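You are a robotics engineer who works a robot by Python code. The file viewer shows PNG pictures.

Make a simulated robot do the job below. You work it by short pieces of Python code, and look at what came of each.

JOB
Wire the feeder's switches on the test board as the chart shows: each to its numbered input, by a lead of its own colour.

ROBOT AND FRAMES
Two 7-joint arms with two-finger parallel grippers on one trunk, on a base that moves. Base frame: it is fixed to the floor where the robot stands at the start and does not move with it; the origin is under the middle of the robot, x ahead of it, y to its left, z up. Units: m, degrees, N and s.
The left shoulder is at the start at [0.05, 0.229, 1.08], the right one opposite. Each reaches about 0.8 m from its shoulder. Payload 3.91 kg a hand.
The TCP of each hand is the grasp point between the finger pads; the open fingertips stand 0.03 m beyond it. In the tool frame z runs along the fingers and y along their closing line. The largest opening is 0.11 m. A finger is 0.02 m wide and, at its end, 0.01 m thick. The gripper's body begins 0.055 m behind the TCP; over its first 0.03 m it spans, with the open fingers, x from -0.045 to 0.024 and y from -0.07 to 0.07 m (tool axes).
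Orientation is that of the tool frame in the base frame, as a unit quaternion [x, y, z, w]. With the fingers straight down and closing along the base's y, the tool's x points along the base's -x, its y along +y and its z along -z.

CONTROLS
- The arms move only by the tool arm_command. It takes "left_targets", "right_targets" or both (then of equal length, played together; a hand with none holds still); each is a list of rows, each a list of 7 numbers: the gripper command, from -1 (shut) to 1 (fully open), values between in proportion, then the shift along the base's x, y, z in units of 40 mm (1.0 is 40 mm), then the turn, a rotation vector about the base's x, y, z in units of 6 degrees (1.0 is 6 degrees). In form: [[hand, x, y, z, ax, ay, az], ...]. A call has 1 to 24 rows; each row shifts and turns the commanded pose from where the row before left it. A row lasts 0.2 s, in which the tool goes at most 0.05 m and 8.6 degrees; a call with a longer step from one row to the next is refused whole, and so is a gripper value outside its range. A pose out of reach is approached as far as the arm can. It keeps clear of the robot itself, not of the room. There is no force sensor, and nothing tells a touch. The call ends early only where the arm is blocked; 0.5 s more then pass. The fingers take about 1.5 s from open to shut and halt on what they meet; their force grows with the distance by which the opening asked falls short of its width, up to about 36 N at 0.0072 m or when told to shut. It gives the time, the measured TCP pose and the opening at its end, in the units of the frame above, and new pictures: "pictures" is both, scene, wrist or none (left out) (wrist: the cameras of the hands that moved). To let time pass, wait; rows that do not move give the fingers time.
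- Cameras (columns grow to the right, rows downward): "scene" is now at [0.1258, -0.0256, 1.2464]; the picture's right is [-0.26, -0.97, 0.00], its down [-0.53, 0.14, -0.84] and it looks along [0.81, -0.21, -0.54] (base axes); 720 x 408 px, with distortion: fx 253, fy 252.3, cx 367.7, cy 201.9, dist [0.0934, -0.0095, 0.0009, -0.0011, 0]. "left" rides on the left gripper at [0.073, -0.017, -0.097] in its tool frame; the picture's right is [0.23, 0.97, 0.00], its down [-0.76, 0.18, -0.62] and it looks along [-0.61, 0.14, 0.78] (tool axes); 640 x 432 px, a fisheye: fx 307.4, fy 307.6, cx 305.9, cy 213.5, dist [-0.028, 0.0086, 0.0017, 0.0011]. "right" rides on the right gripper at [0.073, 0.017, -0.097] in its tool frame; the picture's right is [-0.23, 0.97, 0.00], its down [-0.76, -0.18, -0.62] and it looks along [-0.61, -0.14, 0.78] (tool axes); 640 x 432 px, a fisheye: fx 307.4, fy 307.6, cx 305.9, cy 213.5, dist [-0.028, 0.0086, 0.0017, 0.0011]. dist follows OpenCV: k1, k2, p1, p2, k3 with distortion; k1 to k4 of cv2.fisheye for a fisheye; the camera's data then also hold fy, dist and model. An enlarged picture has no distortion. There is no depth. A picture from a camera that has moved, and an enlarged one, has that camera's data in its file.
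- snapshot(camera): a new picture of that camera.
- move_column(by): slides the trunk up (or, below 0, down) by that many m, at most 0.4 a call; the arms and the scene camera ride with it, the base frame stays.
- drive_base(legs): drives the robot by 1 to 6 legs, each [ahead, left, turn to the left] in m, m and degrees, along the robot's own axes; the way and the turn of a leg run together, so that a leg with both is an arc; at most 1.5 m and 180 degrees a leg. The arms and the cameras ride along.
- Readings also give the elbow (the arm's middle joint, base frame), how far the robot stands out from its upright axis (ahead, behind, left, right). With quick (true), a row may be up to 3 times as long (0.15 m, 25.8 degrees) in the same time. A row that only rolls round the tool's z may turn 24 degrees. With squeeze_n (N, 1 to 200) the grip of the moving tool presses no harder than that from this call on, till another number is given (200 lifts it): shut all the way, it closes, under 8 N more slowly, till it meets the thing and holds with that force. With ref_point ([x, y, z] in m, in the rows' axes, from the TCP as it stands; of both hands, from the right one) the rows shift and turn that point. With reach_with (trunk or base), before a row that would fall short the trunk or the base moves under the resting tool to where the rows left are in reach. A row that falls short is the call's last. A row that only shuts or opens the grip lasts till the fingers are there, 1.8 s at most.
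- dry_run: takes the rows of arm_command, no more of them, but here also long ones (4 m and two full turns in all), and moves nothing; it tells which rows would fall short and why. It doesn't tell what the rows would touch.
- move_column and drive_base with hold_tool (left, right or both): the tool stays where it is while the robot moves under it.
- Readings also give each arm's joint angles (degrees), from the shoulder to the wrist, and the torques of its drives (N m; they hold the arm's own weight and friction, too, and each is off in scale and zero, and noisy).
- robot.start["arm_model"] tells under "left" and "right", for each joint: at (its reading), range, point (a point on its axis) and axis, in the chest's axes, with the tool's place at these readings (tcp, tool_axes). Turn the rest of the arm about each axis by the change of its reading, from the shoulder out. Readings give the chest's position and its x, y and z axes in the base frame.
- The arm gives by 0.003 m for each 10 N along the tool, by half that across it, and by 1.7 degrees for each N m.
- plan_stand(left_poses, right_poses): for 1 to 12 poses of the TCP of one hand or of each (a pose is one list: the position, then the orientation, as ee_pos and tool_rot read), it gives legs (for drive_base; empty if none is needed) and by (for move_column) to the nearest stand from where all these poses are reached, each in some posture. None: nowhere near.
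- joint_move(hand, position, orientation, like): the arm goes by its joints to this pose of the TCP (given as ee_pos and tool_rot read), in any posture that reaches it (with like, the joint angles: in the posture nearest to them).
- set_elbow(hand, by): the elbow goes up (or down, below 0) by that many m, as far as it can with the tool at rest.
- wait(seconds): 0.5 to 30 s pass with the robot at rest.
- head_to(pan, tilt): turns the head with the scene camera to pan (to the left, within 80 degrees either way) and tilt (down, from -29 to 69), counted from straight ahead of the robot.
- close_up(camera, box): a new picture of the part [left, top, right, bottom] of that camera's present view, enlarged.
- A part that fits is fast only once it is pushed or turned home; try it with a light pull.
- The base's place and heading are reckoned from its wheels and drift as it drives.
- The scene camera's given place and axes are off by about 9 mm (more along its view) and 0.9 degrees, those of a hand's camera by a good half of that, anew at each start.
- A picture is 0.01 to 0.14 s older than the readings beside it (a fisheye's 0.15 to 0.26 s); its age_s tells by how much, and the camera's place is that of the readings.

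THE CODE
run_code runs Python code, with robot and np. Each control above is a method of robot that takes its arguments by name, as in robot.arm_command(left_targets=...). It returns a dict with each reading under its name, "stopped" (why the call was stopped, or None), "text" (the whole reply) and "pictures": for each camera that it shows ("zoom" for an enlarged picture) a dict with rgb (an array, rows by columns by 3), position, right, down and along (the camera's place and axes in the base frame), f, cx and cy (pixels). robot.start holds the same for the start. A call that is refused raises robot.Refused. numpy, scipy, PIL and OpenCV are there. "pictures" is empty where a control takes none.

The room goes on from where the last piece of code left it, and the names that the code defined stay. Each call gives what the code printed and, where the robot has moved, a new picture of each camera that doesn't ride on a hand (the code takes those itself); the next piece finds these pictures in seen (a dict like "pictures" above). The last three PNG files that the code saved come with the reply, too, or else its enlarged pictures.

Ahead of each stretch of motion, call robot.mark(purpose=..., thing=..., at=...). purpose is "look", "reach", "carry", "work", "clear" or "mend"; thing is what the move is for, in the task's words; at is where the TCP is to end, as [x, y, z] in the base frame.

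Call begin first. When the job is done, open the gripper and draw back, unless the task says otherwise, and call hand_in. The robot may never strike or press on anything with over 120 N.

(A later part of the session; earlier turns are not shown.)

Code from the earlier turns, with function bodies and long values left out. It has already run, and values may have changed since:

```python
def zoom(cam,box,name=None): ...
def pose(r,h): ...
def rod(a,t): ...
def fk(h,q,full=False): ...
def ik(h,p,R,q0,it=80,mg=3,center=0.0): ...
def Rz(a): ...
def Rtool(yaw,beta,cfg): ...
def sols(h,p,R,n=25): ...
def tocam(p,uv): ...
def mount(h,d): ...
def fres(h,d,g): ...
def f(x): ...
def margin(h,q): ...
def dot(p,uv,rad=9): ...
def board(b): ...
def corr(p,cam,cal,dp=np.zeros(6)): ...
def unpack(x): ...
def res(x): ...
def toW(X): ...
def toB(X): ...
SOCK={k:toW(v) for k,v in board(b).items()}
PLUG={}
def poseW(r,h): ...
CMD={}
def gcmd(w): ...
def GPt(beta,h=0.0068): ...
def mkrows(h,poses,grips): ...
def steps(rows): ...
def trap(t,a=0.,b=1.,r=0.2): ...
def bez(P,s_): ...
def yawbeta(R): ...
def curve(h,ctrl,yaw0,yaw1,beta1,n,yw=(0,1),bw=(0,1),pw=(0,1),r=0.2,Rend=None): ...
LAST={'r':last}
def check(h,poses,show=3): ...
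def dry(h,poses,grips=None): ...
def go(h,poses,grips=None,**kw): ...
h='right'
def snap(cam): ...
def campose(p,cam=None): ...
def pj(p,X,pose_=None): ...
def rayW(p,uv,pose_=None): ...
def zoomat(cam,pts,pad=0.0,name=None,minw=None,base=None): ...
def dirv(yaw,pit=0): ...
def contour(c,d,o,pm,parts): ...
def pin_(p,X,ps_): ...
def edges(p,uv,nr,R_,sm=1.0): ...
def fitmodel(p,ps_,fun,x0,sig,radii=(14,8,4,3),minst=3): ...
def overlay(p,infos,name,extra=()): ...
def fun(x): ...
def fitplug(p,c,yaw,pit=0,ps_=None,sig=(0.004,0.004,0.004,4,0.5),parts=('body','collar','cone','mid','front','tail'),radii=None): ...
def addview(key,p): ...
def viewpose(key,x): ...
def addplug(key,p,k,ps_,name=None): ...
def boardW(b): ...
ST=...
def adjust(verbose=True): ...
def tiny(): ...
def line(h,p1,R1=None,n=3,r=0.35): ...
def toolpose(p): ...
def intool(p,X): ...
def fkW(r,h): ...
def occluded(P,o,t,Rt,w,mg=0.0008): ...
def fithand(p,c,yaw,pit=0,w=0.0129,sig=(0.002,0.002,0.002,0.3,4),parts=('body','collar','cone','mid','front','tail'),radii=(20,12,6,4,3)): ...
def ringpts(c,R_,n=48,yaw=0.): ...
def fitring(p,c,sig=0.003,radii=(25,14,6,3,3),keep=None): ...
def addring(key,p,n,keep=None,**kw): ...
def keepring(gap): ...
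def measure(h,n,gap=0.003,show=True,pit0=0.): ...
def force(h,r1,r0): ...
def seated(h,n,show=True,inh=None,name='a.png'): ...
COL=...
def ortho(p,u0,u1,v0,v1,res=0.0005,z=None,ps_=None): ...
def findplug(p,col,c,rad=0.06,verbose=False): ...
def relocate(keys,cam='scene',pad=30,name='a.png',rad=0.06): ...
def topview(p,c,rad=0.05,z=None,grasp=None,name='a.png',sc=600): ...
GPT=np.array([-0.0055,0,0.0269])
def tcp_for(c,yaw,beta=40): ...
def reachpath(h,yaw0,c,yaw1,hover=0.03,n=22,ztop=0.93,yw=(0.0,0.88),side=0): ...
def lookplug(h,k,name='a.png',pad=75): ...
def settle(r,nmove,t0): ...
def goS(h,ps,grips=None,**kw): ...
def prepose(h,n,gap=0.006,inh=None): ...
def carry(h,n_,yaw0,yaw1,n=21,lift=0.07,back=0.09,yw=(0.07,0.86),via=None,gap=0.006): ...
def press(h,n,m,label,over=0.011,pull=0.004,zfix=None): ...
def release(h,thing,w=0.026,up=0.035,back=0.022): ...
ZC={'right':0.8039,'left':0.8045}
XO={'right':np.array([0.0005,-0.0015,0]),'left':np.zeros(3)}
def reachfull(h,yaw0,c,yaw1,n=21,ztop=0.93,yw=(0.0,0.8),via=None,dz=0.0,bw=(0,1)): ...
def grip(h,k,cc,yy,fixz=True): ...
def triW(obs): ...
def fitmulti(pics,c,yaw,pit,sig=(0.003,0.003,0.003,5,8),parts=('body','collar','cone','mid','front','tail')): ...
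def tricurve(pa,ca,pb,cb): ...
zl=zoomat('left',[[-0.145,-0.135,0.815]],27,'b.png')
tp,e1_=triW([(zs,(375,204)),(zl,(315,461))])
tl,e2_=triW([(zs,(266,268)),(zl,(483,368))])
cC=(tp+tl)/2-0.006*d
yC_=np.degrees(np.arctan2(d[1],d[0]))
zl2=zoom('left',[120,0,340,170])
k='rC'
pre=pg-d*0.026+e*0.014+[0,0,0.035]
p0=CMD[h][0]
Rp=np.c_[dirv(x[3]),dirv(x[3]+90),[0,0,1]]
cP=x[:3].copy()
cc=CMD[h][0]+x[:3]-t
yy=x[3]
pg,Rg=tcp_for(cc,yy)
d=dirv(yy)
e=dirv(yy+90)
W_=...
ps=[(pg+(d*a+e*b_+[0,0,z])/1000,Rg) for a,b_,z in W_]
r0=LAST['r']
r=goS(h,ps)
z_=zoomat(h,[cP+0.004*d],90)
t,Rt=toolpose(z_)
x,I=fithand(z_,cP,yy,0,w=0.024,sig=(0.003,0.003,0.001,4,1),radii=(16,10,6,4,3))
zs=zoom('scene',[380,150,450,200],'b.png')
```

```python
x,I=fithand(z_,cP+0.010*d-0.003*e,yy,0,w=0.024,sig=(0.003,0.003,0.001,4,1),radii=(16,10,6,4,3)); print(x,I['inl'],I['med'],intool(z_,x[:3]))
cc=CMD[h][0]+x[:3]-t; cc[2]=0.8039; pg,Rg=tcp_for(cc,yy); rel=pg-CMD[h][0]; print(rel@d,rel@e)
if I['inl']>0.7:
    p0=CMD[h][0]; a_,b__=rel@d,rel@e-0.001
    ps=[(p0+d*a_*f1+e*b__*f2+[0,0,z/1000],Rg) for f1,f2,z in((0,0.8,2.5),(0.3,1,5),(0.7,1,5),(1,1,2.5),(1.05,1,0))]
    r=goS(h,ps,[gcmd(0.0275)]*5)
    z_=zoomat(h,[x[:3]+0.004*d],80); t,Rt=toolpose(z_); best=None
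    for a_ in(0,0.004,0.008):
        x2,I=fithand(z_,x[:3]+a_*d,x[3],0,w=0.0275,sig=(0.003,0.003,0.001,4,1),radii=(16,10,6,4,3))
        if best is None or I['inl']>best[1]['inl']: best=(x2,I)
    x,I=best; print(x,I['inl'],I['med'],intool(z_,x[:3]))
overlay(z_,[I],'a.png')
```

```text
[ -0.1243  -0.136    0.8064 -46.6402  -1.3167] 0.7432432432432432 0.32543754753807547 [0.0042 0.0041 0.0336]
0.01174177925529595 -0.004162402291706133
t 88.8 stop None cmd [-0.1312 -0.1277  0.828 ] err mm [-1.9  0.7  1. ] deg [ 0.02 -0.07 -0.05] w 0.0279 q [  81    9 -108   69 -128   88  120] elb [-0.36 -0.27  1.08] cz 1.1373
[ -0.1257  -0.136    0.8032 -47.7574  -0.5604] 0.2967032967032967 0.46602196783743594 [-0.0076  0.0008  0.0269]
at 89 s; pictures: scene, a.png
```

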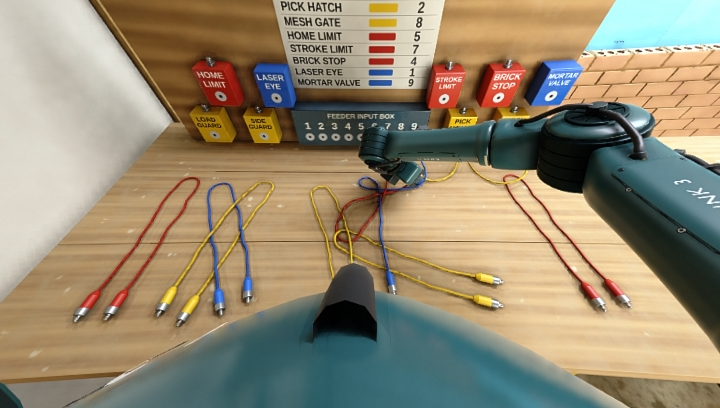

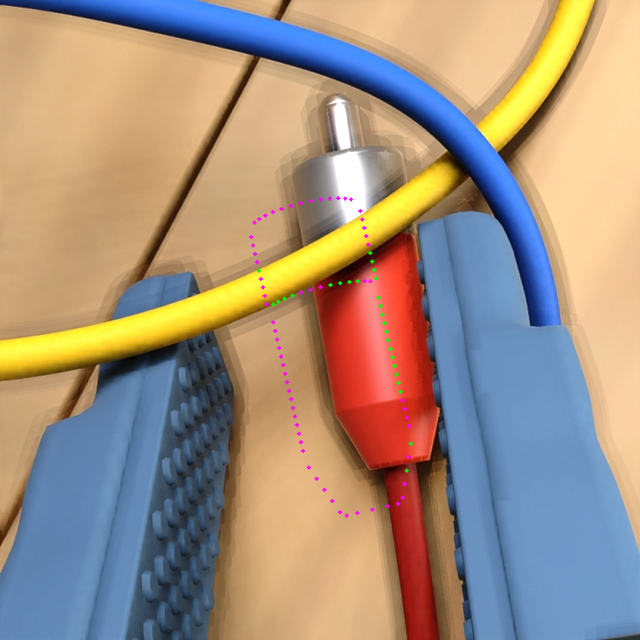

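```python
best=None
for a_ in(0.005,0.008):
  for b__ in(-0.004,-0.006):
    x2,I=fithand(z_,x[:3]*[1,1,0]+[0,0,0.805]+a_*d+b__*e,-49,0,w=0.0275,sig=(0.003,0.003,0.001,4,1),radii=(16,10,6,4,3))
    if best is None or I['inl']>best[1]['inl']: best=(x2,I)
x2,I=best; rel=(x2[:3]-t-Rt@GPT); print(x2,I['inl'],rel@d,rel@e,rel[2])
p1=CMD[h][0]+d*0.003-e*0.002
r=go(h,[(p1,Rg),(p1,Rg)],[gcmd(0.022),-1])
if 0.0115<r['right_gripper_width']<0.0145:
    robot.mark(purpose='carry',thing='red plug out from under the cables to STROKE LIMIT',at=list(toB(prepose(h,'stroke',-0.0097)[0])))
    ps=[(p1+(d*a+e*b_+[0,0,z])/1000,Rg) for a,b_,z in((-3,0,2),(-12,2,6),(-24,5,11),(-36,8,17),(-45,10,27),(-49,11,42),(-50,11,52))]
    r=goS(h,ps)
z_=zoomat(h,[toolpose(snap(h))[0]+Rg@GPT],130,'a.png')
zs=zoom('scene',[320,140,480,260],'b.png'); zs['cam']='scene'
```

```text
[ -0.127   -0.1437   0.8046 -51.2619   0.8797] 0.7164179104477612 0.0035478522261462014 -0.006655365856954151 7.211764477338747e-05
t 89.6 stop None cmd [-0.1309 -0.1313  0.828 ] err mm [-2.5  1.1  0.8] deg [ 0.02 -0.07 -0.05] w 0.013 q [  81   10 -108   70 -128   88  121] elb [-0.36 -0.27  1.08] cz 1.1372
t 91.7 stop None cmd [-0.154  -0.0856  0.88  ] err mm [-1.4 -2.1  1.1] deg [0.12 0.06 0.11] w 0.013 q [  85    6 -104   75 -125   96  123] elb [-0.36 -0.26  1.11] cz 1.1372
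at 92 s; pictures: scene, a.png, b.png
```

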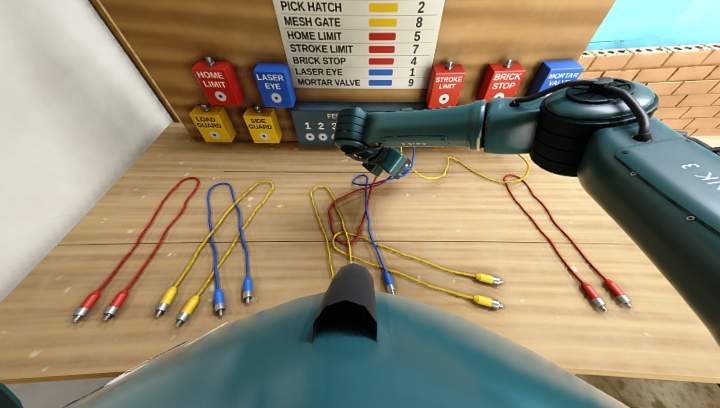

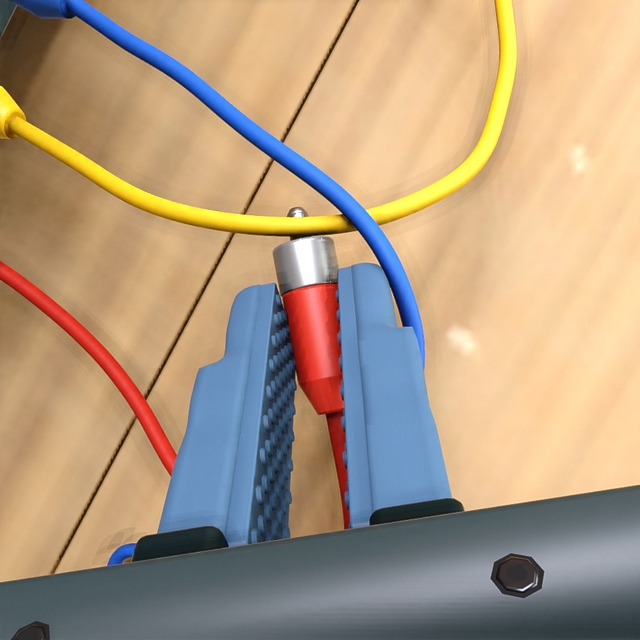

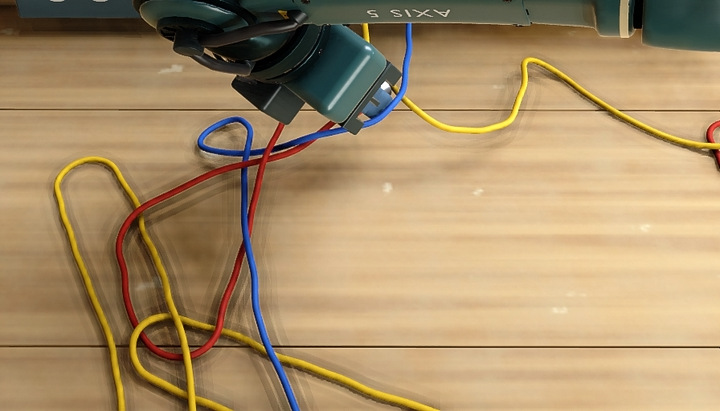

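```python
pe,Re=prepose(h,'stroke',0.006); p0=CMD[h][0]
ps=curve(h,[p0-d*0.05+[0,0,0.0],p0-d*0.05+[0,0,0.10],pe+[-0.12,0.02,0.01],pe+[-0.04,0,0],pe],yy,np.degrees(ST['b'][2]),40,19,yw=(0.25,0.85),r=0.2); check(h,ps,2)
r=goS(h,ps); print(r[h+'_joint torques']); m=measure(h,'stroke',0.006)
zs=zoom('scene',[290,100,520,300],'c.png'); zs['cam']='scene'
```

```text
1 [-0.16  -0.078  0.882] [  89.    4. -110.   75. -119.   93.  126.] elb [-0.35 -0.24  1.12] 
3 [-0.173 -0.067  0.903] [  93.    3. -111.   78. -115.   94.  128.] elb [-0.35 -0.24  1.15] 
5 [-0.175 -0.081  0.935] [  99.    7. -112.   84. -112.   93.  126.] elb [-0.36 -0.26  1.18] 
7 [-0.167 -0.108  0.958] [ 103.   15. -112.   92. -114.   88.  118.] elb [-0.36 -0.3   1.2 ] 
9 [-0.153 -0.138  0.973] [ 104.   23. -111.   97. -119.   82.  107.] elb [-0.38 -0.35  1.2 ] 
11 [-0.133 -0.166  0.981] [ 102.   31. -108.   98. -122.   75.   92.] elb [-0.39 -0.38  1.19] 
13 [-0.105 -0.19   0.984] [  99.   37. -104.   95. -122.   67.   75.] elb [-0.41 -0.41  1.17] 
15 [-0.074 -0.203  0.984] [  96.   38. -100.   87. -119.   60.   60.] elb [-0.41 -0.41  1.16] 
17 [-0.055 -0.206  0.983] [  94.   36.  -97.   82. -119.   59.   56.] elb [-0.4  -0.4   1.15] 
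18 [-0.052 -0.206  0.983] [  93.   36.  -97.   81. -119.   59.   55.] elb [-0.4  -0.4   1.15] 
t 96.2 stop None cmd [-0.0524 -0.2056  0.9831] err mm [-0.7  0.6  0.9] deg [-0.32 -0.1  -0.34] w 0.013 q [  97   35 -102   81 -116   58   58] elb [-0.4  -0.4   1.16] cz 1.1368
[16.23, 0.59, 6.39, -0.84, -0.58, -0.25, 0.02]
plug in tool [-4.6 -0.2 27.4] yaw,pit [-0.1 -0.2] inl 0.92 | ring [-0.0031 -0.2047  0.9587] 1.0 0.12 in tool [22.87 -1.46 51.66] | hole-tip mm [ 5.64  0.97 -0.75]
at 96 s; pictures: scene, a.png, b.png, c.png
```

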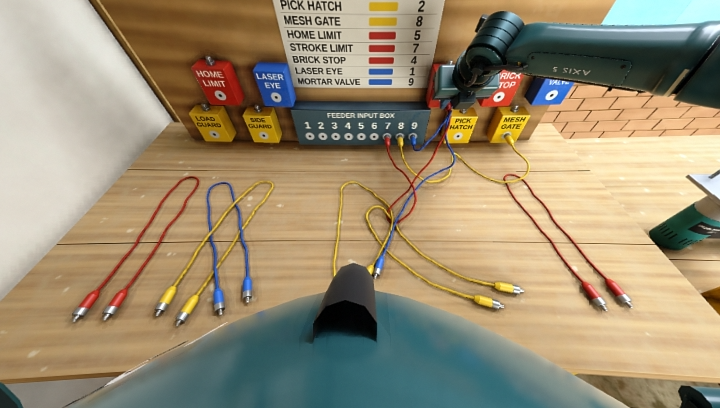

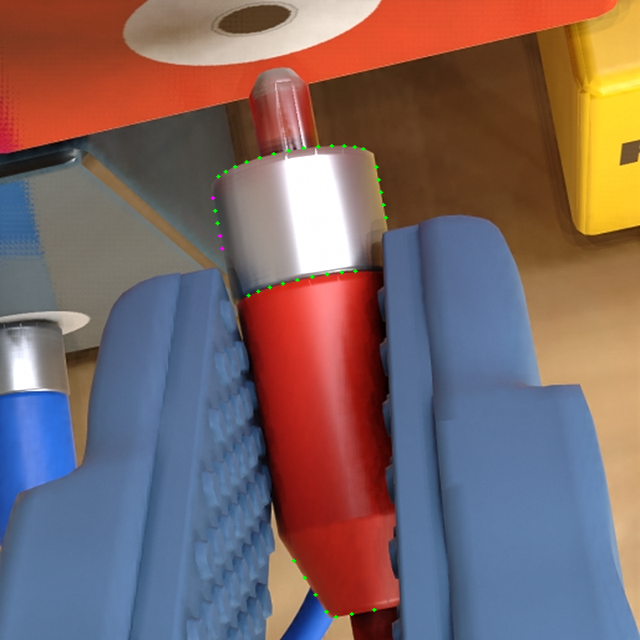

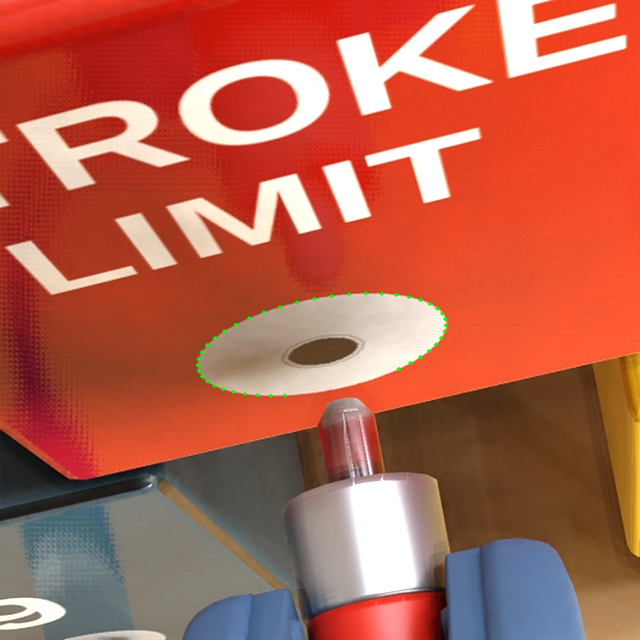

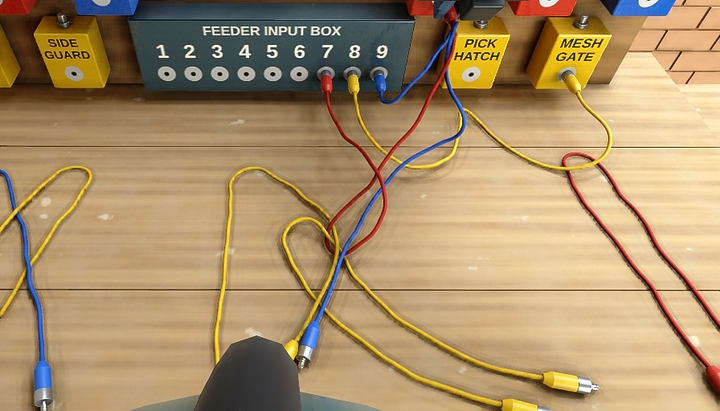

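```python
a,b_,pn_=press(h,'stroke',m,'red plug in STROKE LIMIT',over=0.011,pull=0.002,zfix=-0.001)
zs=zoom('scene',[330,175,450,300],'a.png'); zs['cam']='scene'
zl2=zoom('left',[100,0,330,190]); zl2['cam']='left'; topview(zl2,[-0.27,-0.08],0.22,z=0.801,name='c.png',sc=800)
```

```text
correction mm [ 5.64  0.97 -1.  ]
t 98.2 stop None cmd [-0.0261 -0.2046  0.9833] err mm [-12.4   2.3  -0.3] deg [-0.39  1.41 -0.36] w 0.013 q [  96   32 -101   74 -113   57   52] elb [-0.39 -0.38  1.16] cz 1.1353
force [16.5 -0.2  5.2]
plug in tool [-4.9 -0.3 28.1] yaw,pit [-0.2 -1.4] inl 0.85 | ring [-0.0033 -0.2045  0.9589] 1.0 0.05 in tool [11.85 -0.28 41.06] | ring-face mm [-0.15 -0.16  0.81]
t 100.2 stop None cmd [-0.0396 -0.2046  0.9821] err mm [1.  1.4 0. ] deg [-0.3  -0.2  -0.33] w 0.013 q [  96   33 -101   77 -116   57   55] elb [-0.4  -0.39  1.16] cz 1.1354
force [-4.3  0.1  0.4]
plug in tool [-5.1 -0.4 28.3] yaw,pit [ 0.  -0.2] inl 0.85 | ring [-0.0024 -0.2037  0.9586] 1.0 0.1 in tool [11.95 -0.28 41.08] | ring-face mm [-0.11 -0.22  1.38]
HOLDS
at 100 s; pictures: scene, b.png, a.png, c.png
```

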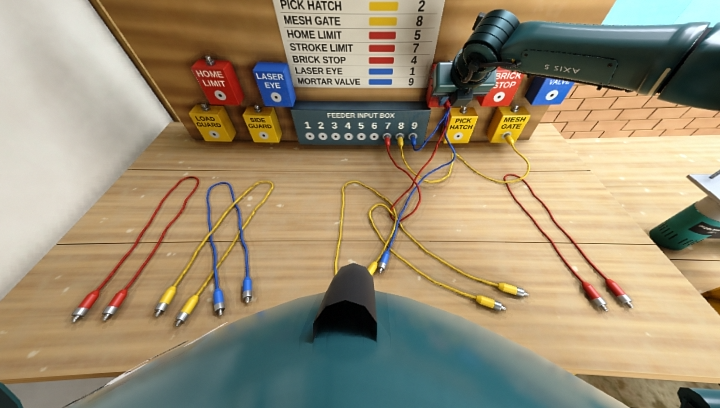

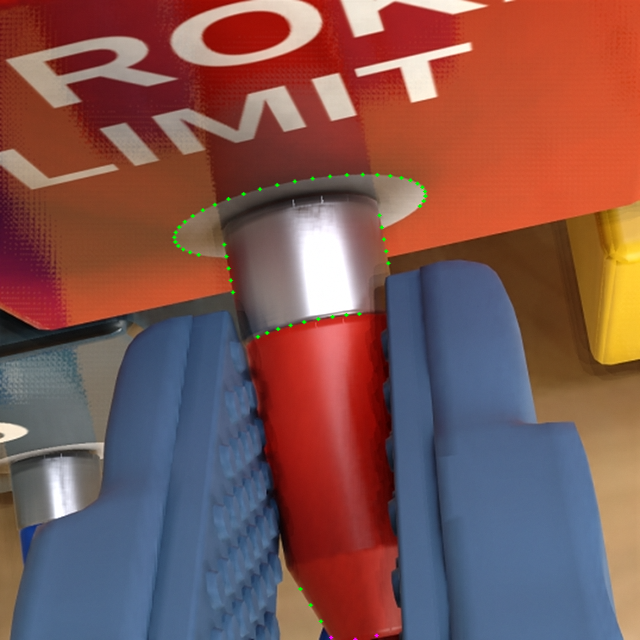

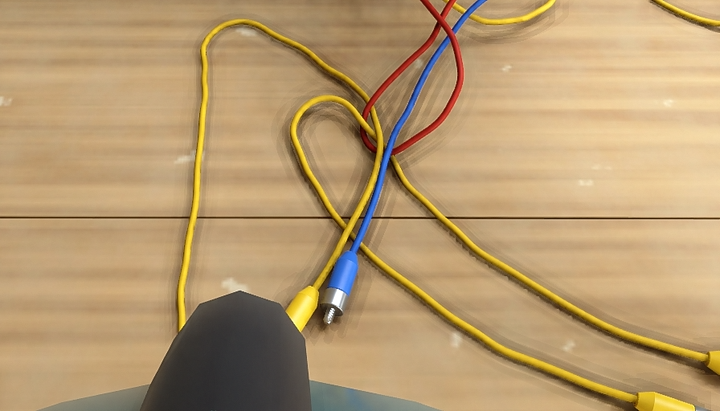

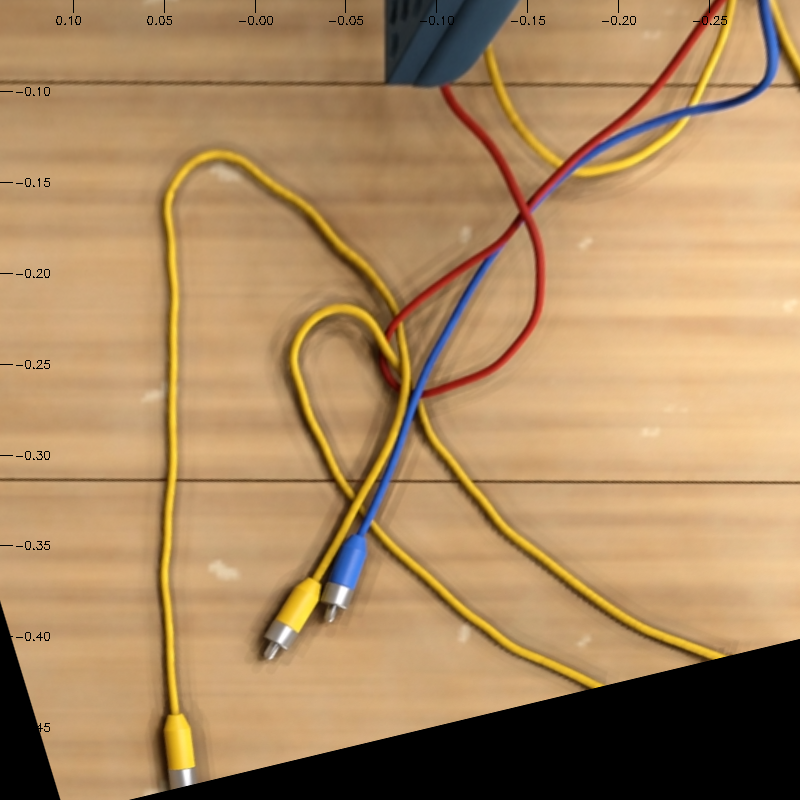

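```python
PLUG['yD']=(np.array([-0.386,-0.022,0.805]),150.); PLUG['bC']=(np.array([-0.362,-0.053,0.805]),160.)
zl=relocate(['yD','bC'],cam='left',pad=35,rad=0.04)
c,yw=PLUG['yD']; topview(zl,c,0.05,grasp=[(c,yw,0.021)],name='b.png')
```

```text
yD [-0.3856 -0.0217  0.8051] [148.3   0.7] inl 0.95 moved mm [0.4 0.3]
bC not found []
at 100 s; pictures: a.png, b.png
```

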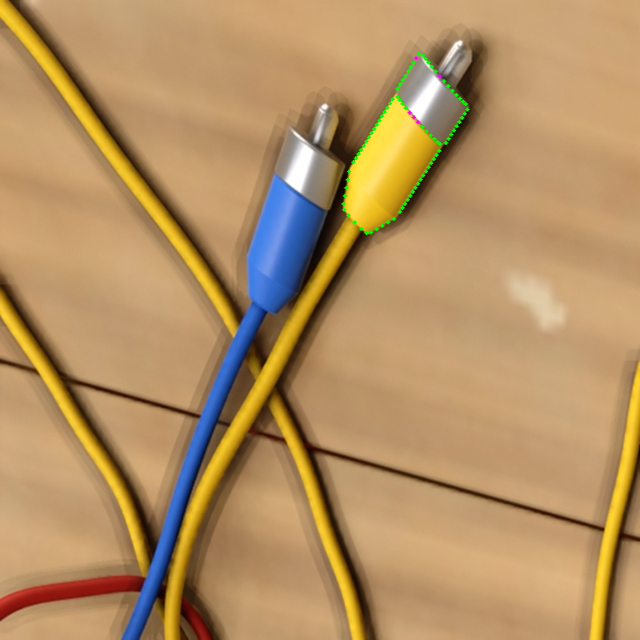

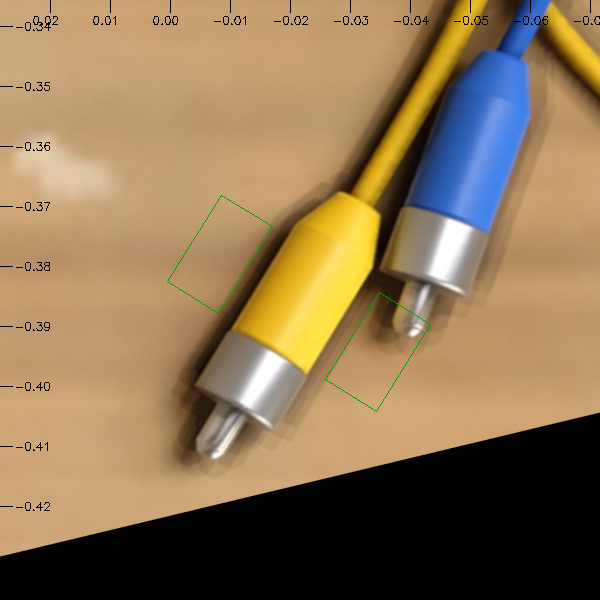

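```python
COL['b']=lambda hsv:(hsv[...,0]>102)&(hsv[...,0]<120)&(hsv[...,1]>125)&(hsv[...,2]>90)
r=release(h,'red plug seated in STROKE LIMIT',up=0.03)
k='yD'; c,yw=PLUG[k]; d=dirv(yw); e=dirv(yw+90); p0=CMD[h][0]
pg,Rg=tcp_for(np.r_[c[:2],ZC[h]]+XO[h],yw); pre=pg+d*0.006+[0,0,0.022]
ps=curve(h,[p0+[-0.1,0.02,0.01],np.r_[pre[:2],0.97],pre],0,yw,40,18,yw=(0,0.88),r=0.2); check(h,ps,4); dry(h,ps)
robot.mark(purpose='reach',thing='first plug of the yellow lead for PICK HATCH',at=list(toB(pg)))
r=goS(h,ps,[gcmd(0.023)]*len(ps))
cc,yy,z_=lookplug(h,k)
zs=zoom('scene',[370,90,540,200],'b.png'); zs['cam']='scene'
zl=zoomat('left',[SOCK['pick']+[-0.06,0.05,0.04]],50,'c.png')
```

```text
t 102.2 stop None cmd [-0.0586 -0.2046  1.0121] err mm [-1.  -0.2 -0.1] deg [-0.16 -0.02 -0.14] w 0.0262 q [  99   36 -100   83 -115   61   56] elb [-0.4  -0.41  1.17] cz 1.1361
3 [-0.121 -0.183  1.012] [  93.   48.  -90.   96. -100.   53.   19.] elb [-0.44 -0.46  1.15] 
7 [-0.225 -0.127  0.991] [ 83.  52. -81. 104. -76.  58. -27.] elb [-0.46 -0.47  1.11] 
11 [-0.32  -0.068  0.947] [ 76.  41. -81. 104. -66.  71. -61.] elb [-0.42 -0.43  1.08] 
15 [-0.378 -0.028  0.867] [ 72.  28. -89.  97. -67.  78. -85.] elb [-0.39 -0.37  1.05] 
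17 [-0.379 -0.027  0.85 ] [ 70.  27. -90.  96. -68.  77. -86.] elb [-0.39 -0.36  1.04] 
steps (np.float64(0.0301), np.float64(10.65)) 18
every row is in reach
t 106.5 stop None cmd [-0.3791 -0.0269  0.85  ] err mm [-1.8  1.  -0.2] deg [ 0.14 -0.2  -0.11] w 0.023 q [ 74  28 -94  97 -65  74 -86] elb [-0.39 -0.36  1.05] cz 1.1345
yD [-0.3854 -0.0236  0.8057] [148.3  -1.2] inl 0.94 0.16 in cmd frame [-0.3843 -0.0232  0.8053] was [-0.3856 -0.0217  0.8051]
at 107 s; pictures: scene, a.png, b.png, c.png
```

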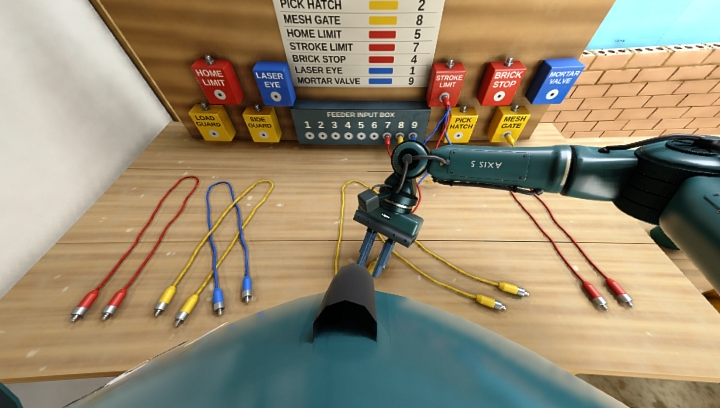

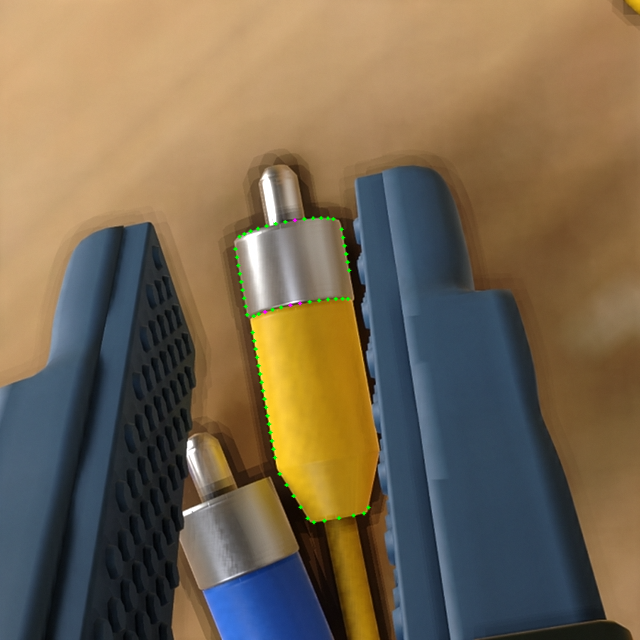

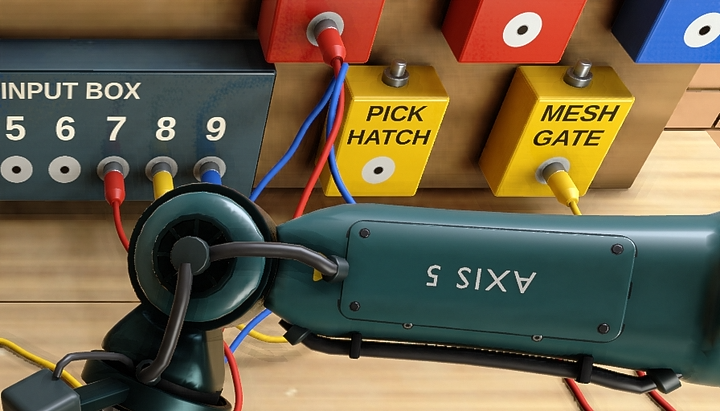

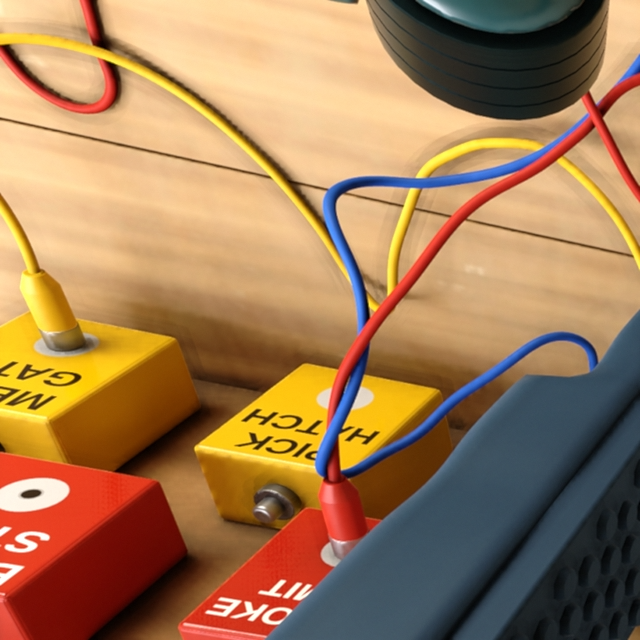

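```python
for X,e_ in tricurve(zs,[(333,100),(330,140),(337,180),(350,205)],zl,[(325,470),(350,390),(363,340),(357,280),(335,225),(330,195),(360,182),(420,182)]): print('blue',X,e_)
for X,e_ in tricurve(zs,[(340,100),(330,150),(312,190),(298,215)],zl,[(333,475),(333,410),(355,355),(400,290),(450,225),(510,182),(570,140)]): print('red',X,e_)
cc[2]=0.8043; pg,Rg=tcp_for(cc,yy); d=dirv(yy); e=dirv(yy+90)
ps=[(pg+(d*a+e*b_+[0,0,z])/1000,Rg) for a,b_,z in((6.5,-1,15),(6.5,-1.5,7),(5,-2.5,2),(2,-3,0))]
r0=LAST['r']; r=goS(h,ps,[gcmd(0.023)]*4); print(force(h,r,r0)[0]); PLUG[k]=(cc-e*0.001,yy)
cc,yy,z_=lookplug(h,k); print((((cc-CMD[h][0])@CMD[h][1])*1000).round(1))
```

```text
blue [-0.0755 -0.1979  0.9505] [0.1, 0.1]
blue [-0.0955 -0.1958  0.9355] [0.1, 0.1]
blue [-0.1227 -0.1969  0.9257] [0.0, 0.0]
blue [-0.1487 -0.199   0.9271] [0.0, 0.0]
red [-0.0733 -0.2031  0.9493] [0.1, 0.1]
red [-0.0972 -0.1968  0.9295] [0.0, 0.0]
red [-0.1195 -0.1845  0.9161] [0.1, 0.1]
red [-0.1348 -0.1747  0.909 ] [0.1, 0.1]
t 108.2 stop None cmd [-0.3733 -0.0265  0.8284] err mm [-2.  -0.   0.8] deg [ 0.18 -0.01 -0.44] w 0.0231 q [ 71  26 -95  93 -67  73 -90] elb [-0.39 -0.36  1.04] cz 1.1389
[ 1.5 -0.9 -2. ]
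yD [-0.3876 -0.0219  0.8071] [327.   -1.9] inl 0.43 0.64 in cmd frame [-0.3865 -0.0217  0.8068] was [-0.3838 -0.0223  0.8043]
[-3.4 -2.8 25.4]
at 109 s; pictures: scene, a.png
```

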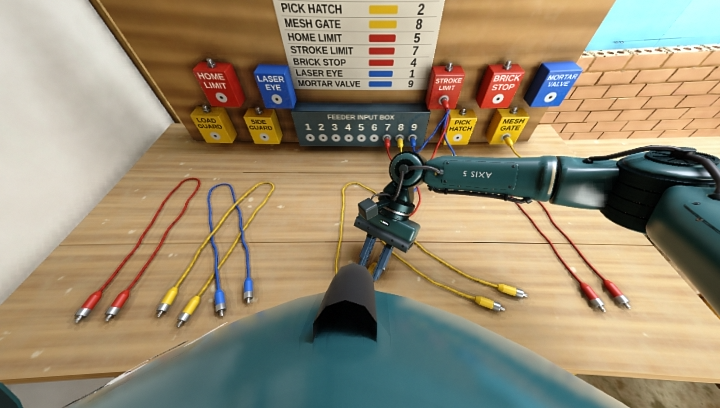

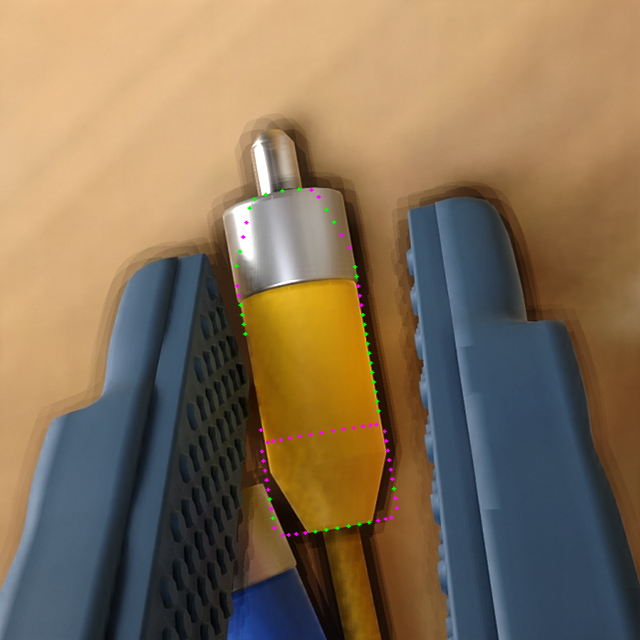

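```python
def lookplug(h,k,name='a.png',pad=75):
    c,yw=PLUG[k]; z_=zoomat(h,[c+0.006*dirv(yw)],pad); t,Rt=toolpose(z_); w=LAST['r'][h+'_gripper_width']; best=None
    c=np.r_[c[:2],max(c[2],ST['zp'])]; cands=[(c,yw)]+[(o[0][:3],o[0][3] if dirv(o[0][3])@dirv(yw)>0 else o[0][3]+180) for o in findplug(z_,k[0],c,0.04)[:1]]+[(c+dirv(yw)*a+dirv(yw+90)*b_,yw) for a,b_ in((0.003,0),(-0.003,0),(0,0.003),(0,-0.003))]
    for c_,y_ in cands:
        x,I=fithand(z_,c_,y_,0,w=w,sig=(0.003,0.003,0.003,5,1.5),radii=(16,9,5,3,3))
        if best is None or I['inl']>best[1]['inl']: best=(x,I)
        if I['inl']>0.88: break
    x,I=best; rel=x[:3]-t; print(k,x[:3],x[3:].round(1),'inl',round(I['inl'],2),round(I['med'],2),'in cmd frame',CMD[h][0]+rel,'in tool',(rel@Rt*1000).round(1)); overlay(z_,[I],name); LAST['fit']=(x,I,rel@Rt)
    return CMD[h][0]+rel,x[3],z_
cc,yy,z_=lookplug(h,k); inh=LAST['fit'][2]*[1,0,1]
r=go(h,[CMD[h],CMD[h]],[gcmd(0.02),-1])
pe,Re=prepose(h,'pick',0.006,inh); p0=CMD[h][0]
ps=curve(h,[p0+[0,0,0.10],np.array([-0.36,-0.22,0.92]),np.array([-0.22,-0.36,0.90]),pe+[-0.06,-0.015,0],pe],yy,np.degrees(ST['b'][2]),40,21,yw=(0.08,0.8),r=0.18); check(h,ps,2)
if 0.0115<r['right_gripper_width']<0.0145:
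    robot.mark(purpose='carry',thing='yellow plug to PICK HATCH',at=list(toB(pe+[0.016,0,0])))
    r=goS(h,ps); INH=inh; m=measure(h,'pick',0.006); INH=np.array([-0.0056,-0.0001,0.0272])
zs=zoom('scene',[290,100,540,320],'c.png'); zs['cam']='scene'
```

```text
yD [-0.3853 -0.0237  0.8051] [148.4  -0.9] inl 0.94 0.21 in cmd frame [-0.3841 -0.0234  0.8048] in tool [-7.  -3.2 25. ]
t 109.8 stop None cmd [-0.3733 -0.0265  0.8284] err mm [-1.2  1.   1.3] deg [ 0.15  0.06 -0.14] w 0.0135 q [ 71  26 -95  93 -67  73 -90] elb [-0.39 -0.36  1.04] cz 1.1389
1 [-0.373 -0.029  0.844] [ 71.  27. -93.  94. -67.  75. -88.] elb [-0.39 -0.36  1.05] 
3 [-0.368 -0.058  0.88 ] [ 73.  38. -89. 105. -67.  70. -74.] elb [-0.42 -0.42  1.06] 
5 [-0.352 -0.111  0.899] [ 71.  54. -85. 114. -71.  61. -60.] elb [-0.47 -0.48  1.08] 
7 [-0.327 -0.165  0.906] [ 68.  66. -82. 119. -76.  53. -46.] elb [-0.53 -0.51  1.09] 
9 [-0.293 -0.215  0.906] [ 66.  73. -80. 120. -86.  45. -26.] elb [-0.56 -0.53  1.1 ] 
11 [-0.25  -0.256  0.901] [  64.   74.  -79.  117. -104.   41.    1.] elb [-0.56 -0.53  1.1 ] 
13 [-0.198 -0.284  0.893] [  62.   68.  -76.  112. -124.   47.   32.] elb [-0.54 -0.52  1.08] 
15 [-0.14  -0.292  0.883] [  63.   56.  -75.  101. -136.   57.   52.] elb [-0.49 -0.49  1.06] 
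17 [-0.084 -0.281  0.875] [  68.   47.  -79.   86. -134.   54.   50.] elb [-0.45 -0.45  1.06] 
19 [-0.054 -0.272  0.872] [  72.   41.  -84.   77. -131.   51.   48.] elb [-0.43 -0.43  1.07] 
20 [-0.05  -0.271  0.872] [  73.   41.  -85.   76. -130.   50.   48.] elb [-0.42 -0.43  1.07] 
t 114.9 stop None cmd [-0.0501 -0.2706  0.8724] err mm [-1.3 -0.6  1.3] deg [-0.26 -0.08 -0.2 ] w 0.0135 q [  76   41  -90   76 -128   49   51] elb [-0.42 -0.43  1.08] cz 1.1375
plug in tool [-7.5 -0.2 25.8] yaw,pit [ 0.  -0.3] inl 0.91 | ring [-0.0037 -0.2702  0.8489] 1.0 0.1 in tool [21.33 -2.36 49.71] | hole-tip mm [6.53 1.93 0.39]
at 115 s; pictures: scene, a.png, b.png, c.png
```

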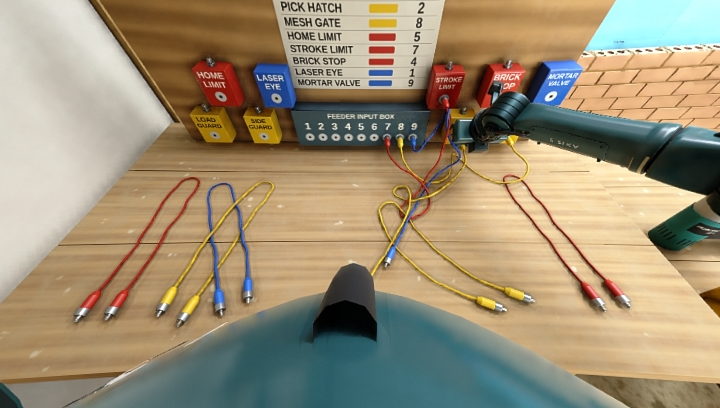

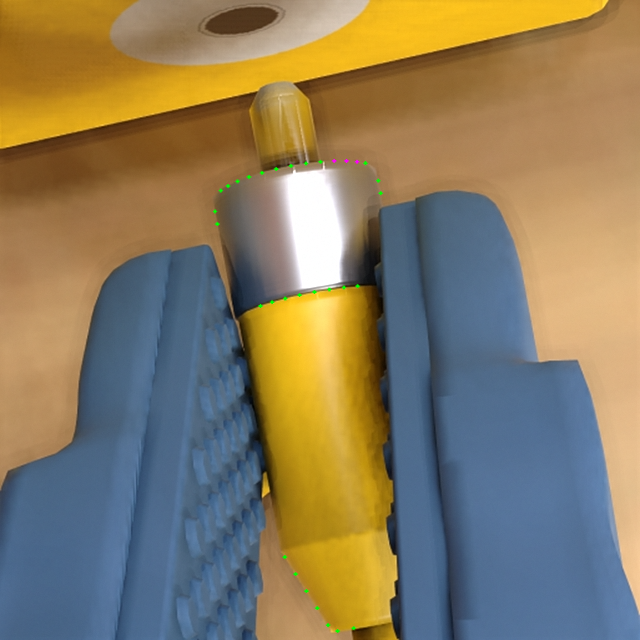

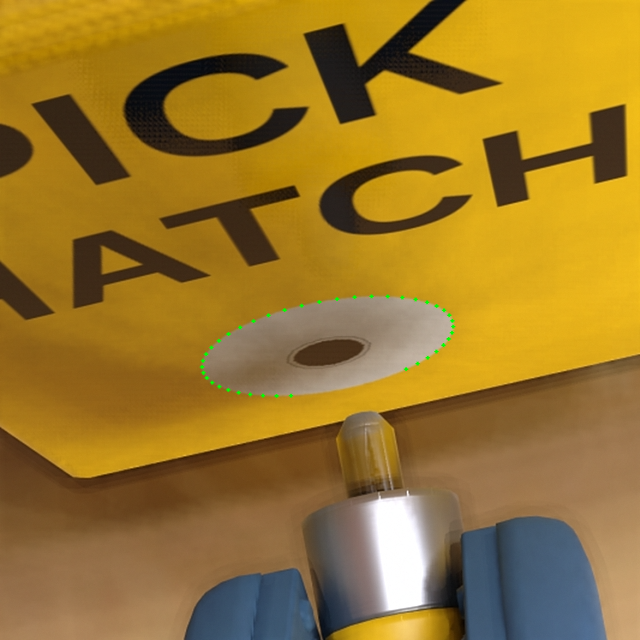

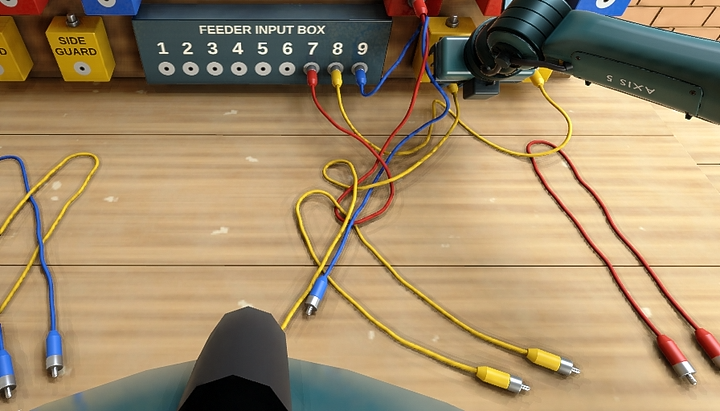

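```python
a,b_,pn_=press(h,'pick',m,'yellow plug in PICK HATCH',over=0.011,pull=0.002,zfix=-0.0001)
zs=zoom('scene',[330,150,480,300],'a.png'); zs['cam']='scene'
zl2=zoom('left',[100,0,330,190]); zl2['cam']='left'; topview(zl2,[-0.29,-0.08],0.22,z=0.801,name='c.png',sc=800)
```

```text
correction mm [ 6.53  1.93 -0.1 ]
t 116.9 stop None cmd [-0.023  -0.2687  0.8736] err mm [-11.5  -1.1  -1.2] deg [-0.4   1.26 -0.27] w 0.0135 q [  77   37  -90   69 -124   49   46] elb [-0.41 -0.41  1.08] cz 1.1377
force [15.5 -0.6  4.5]
plug in tool [-7.8 -0.3 26.2] yaw,pit [-0.3 -0.6] inl 0.79 | ring [-0.0024 -0.2693  0.8481] 1.0 0.08 in tool [ 9.12 -0.26 38.99] | ring-face mm [-0.19 -0.07  0.87]
t 118.2 stop None cmd [-0.0365 -0.2687  0.8723] err mm [ 1.2 -0.8  0.3] deg [-0.26 -0.04 -0.18] w 0.0135 q [  76   38  -90   71 -127   48   48] elb [-0.41 -0.42  1.08] cz 1.1379
force [-3.9  0.6  2. ]
plug in tool [-8.1 -0.4 26.6] yaw,pit [-0.1 -0.2] inl 0.83 | ring [-0.0024 -0.2697  0.8477] 1.0 0.08 in tool [ 9.19 -0.26 39.01] | ring-face mm [-0.14 -0.21  1.65]
HOLDS
at 118 s; pictures: scene, b.png, a.png, c.png
```

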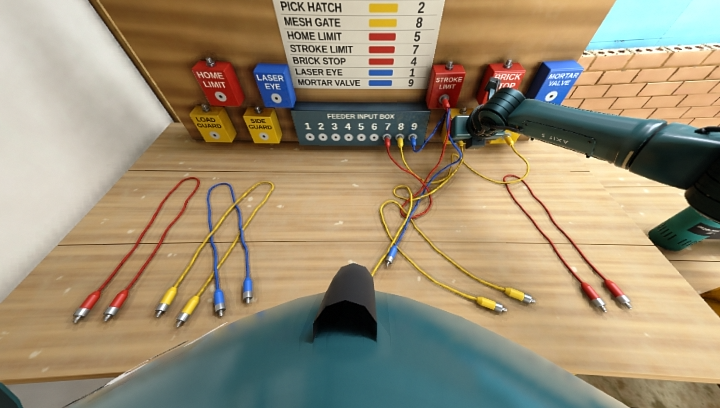

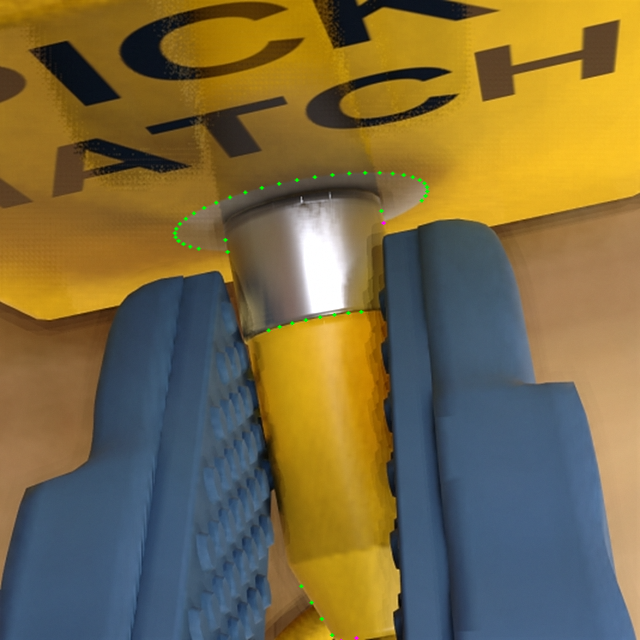

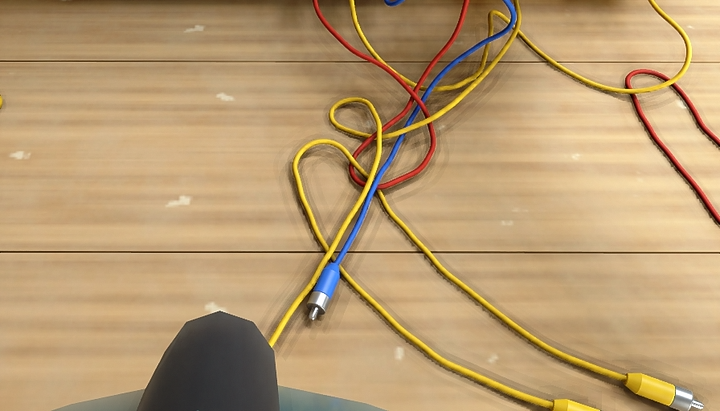

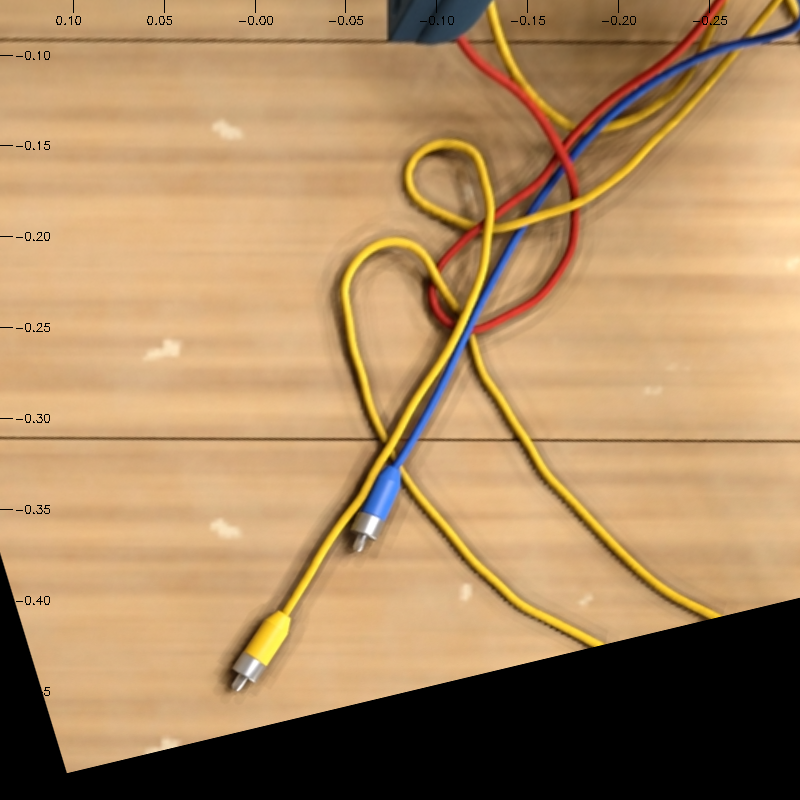

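```python
def release(h,thing,w=0.026,up=0.035,back=0.022,side=0.0,more=None):
    p0,R_=CMD[h]; p1=p0+[0.003,0,0]; pe=p1+[-back,side,up]
    ps=[(p1,R_),(p1,R_),(p1,R_)]
    if more is None: ps+=[(p1+(pe-p1)*t,R_) for t in(0.25,0.65,1.0)]
    else:
        n=max(5,int(np.linalg.norm(np.array(more)-p1)/0.03)+2); ps+=[(p,R_) for p in bez([p1,p1+(pe-p1)*1.6,more],trap(np.arange(1,n+1)/n,r=0.3))]
    robot.mark(purpose='clear',thing=thing,at=list(toB(ps[-1][0])))
    return go(h,ps,[-1]+[gcmd(w)]*(len(ps)-1))
r=release('right','yellow plug seated in PICK HATCH',more=[-0.16,-0.33,0.96])
PLUG['yC']=(np.array([-0.423,-0.005,0.805]),147.); PLUG['bC']=(np.array([-0.345,-0.068,0.805]),157.)
zl=relocate(['yC','bC'],cam='left',pad=35,rad=0.04)
h='left'; k='yC'; c,yw=PLUG[k]; pg,Rg=tcp_for(np.r_[c[:2],ZC[h]],yw); pre=pg+[0,0,0.022]; p0=CMD[h][0]
ps=curve(h,[p0+[0.03,0,-0.15],pre+[0.02,0,0.12],pre],180,yw,40,15,bw=(0.2,0.95),yw=(0.25,0.95)); check(h,ps,2); dry(h,ps)
ps_l=ps
```

```text
t 120.8 stop None cmd [-0.16 -0.33  0.96] err mm [0.4 0.6 0.3] deg [-0.3  -0.05 -0.07] w 0.0255 q [  83   66  -87  108 -124   59   51] elb [-0.52 -0.52  1.12] cz 1.1386
yC not found [(array([ -0.4249,  -0.0048,   0.8051, 146.3728,   0.4592]), 0.5714285714285714)]
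bC [-0.3466 -0.0671  0.805 ] [155.6  -0.2] inl 0.92 moved mm [-1.6  0.9]
1 [-0.311  0.111  1.232] [ 132.   29.  -95.   88.  -53.  107. -117.] elb [-0.46  0.36  1.32] 
3 [-0.312  0.098  1.166] [ 128.   31.  -98.   97.  -56.   98. -114.] elb [-0.44  0.36  1.3 ] 
5 [-0.326  0.074  1.097] [ 119.   28.  -99.  100.  -56.   94. -115.] elb [-0.42  0.35  1.27] 
7 [-0.348  0.046  1.033] [ 111.   22. -101.  100.  -56.   92. -118.] elb [-0.39  0.32  1.24] 
9 [-0.374  0.017  0.97 ] [ 101.   14. -103.   97.  -57.   92. -122.] elb [-0.36  0.28  1.2 ] 
11 [-0.399 -0.005  0.904] [  92.    5. -106.   89.  -60.   95. -127.] elb [-0.35  0.23  1.14] 
13 [-0.411 -0.012  0.857] [  84.   -0. -109.   83.  -63.   97. -132.] elb [-0.36  0.2   1.1 ] 
14 [-0.412 -0.012  0.851] [  83.   -0. -108.   82.  -64.   97. -132.] elb [-0.36  0.2   1.1 ] 
steps (np.float64(0.0369), np.float64(5.71)) 15
every row is in reach
at 121 s; pictures: scene, a.png
```

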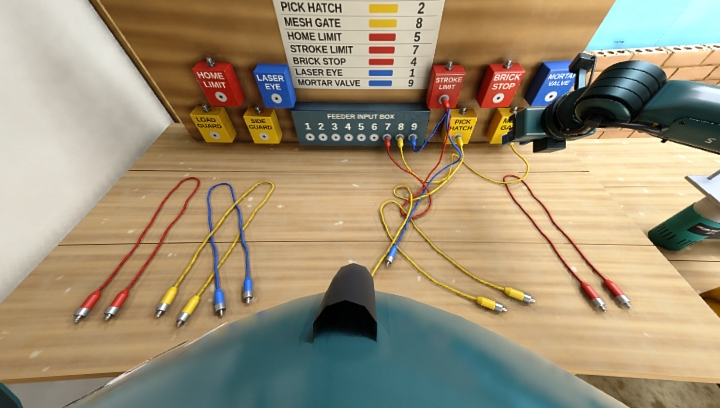

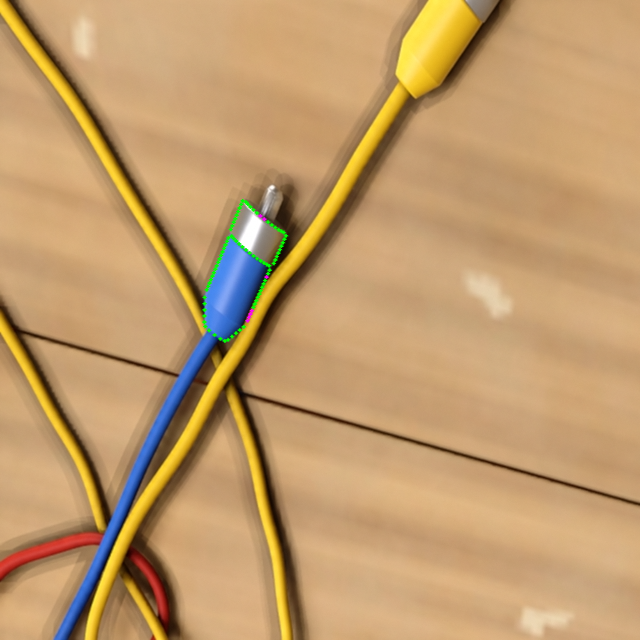

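```python
PLUG['yC']=(np.array([-0.4249,-0.0048,0.805]),146.4); c,yw=PLUG[k]; pg,Rg=tcp_for(np.r_[c[:2],ZC[h]],yw); pre=pg+[0,0,0.02]
ps=curve(h,[p0+[0.03,0,-0.15],pre+[0.02,0,0.12],pre],180,yw,40,15,bw=(0.2,0.95),yw=(0.25,0.95))
robot.mark(purpose='reach',thing='other plug of the PICK HATCH lead',at=list(toB(pg)))
r=goS(h,ps,[gcmd(0.03)]*len(ps)); cc,yy,z_=lookplug(h,k); print(r[h+'_joint torques'])
```

```text
t 124.4 stop None cmd [-0.414  -0.012   0.8486] err mm [-1.1 -0.7 -1. ] deg [ 0.05 -0.24  0.02] w 0.0298 q [  86   -1 -112   83  -61   94 -133] elb [-0.36  0.19  1.11] cz 1.1357
yC [-0.4246 -0.0057  0.8069] [146.4  -1.1] inl 0.96 0.08 in cmd frame [-0.4255 -0.005   0.8068] in tool [-16.5  -0.6  40.8]
[12.68, 0.73, 5.6, 0.61, 0.44, 0.45, 0.06]
at 124 s; pictures: scene, a.png
```

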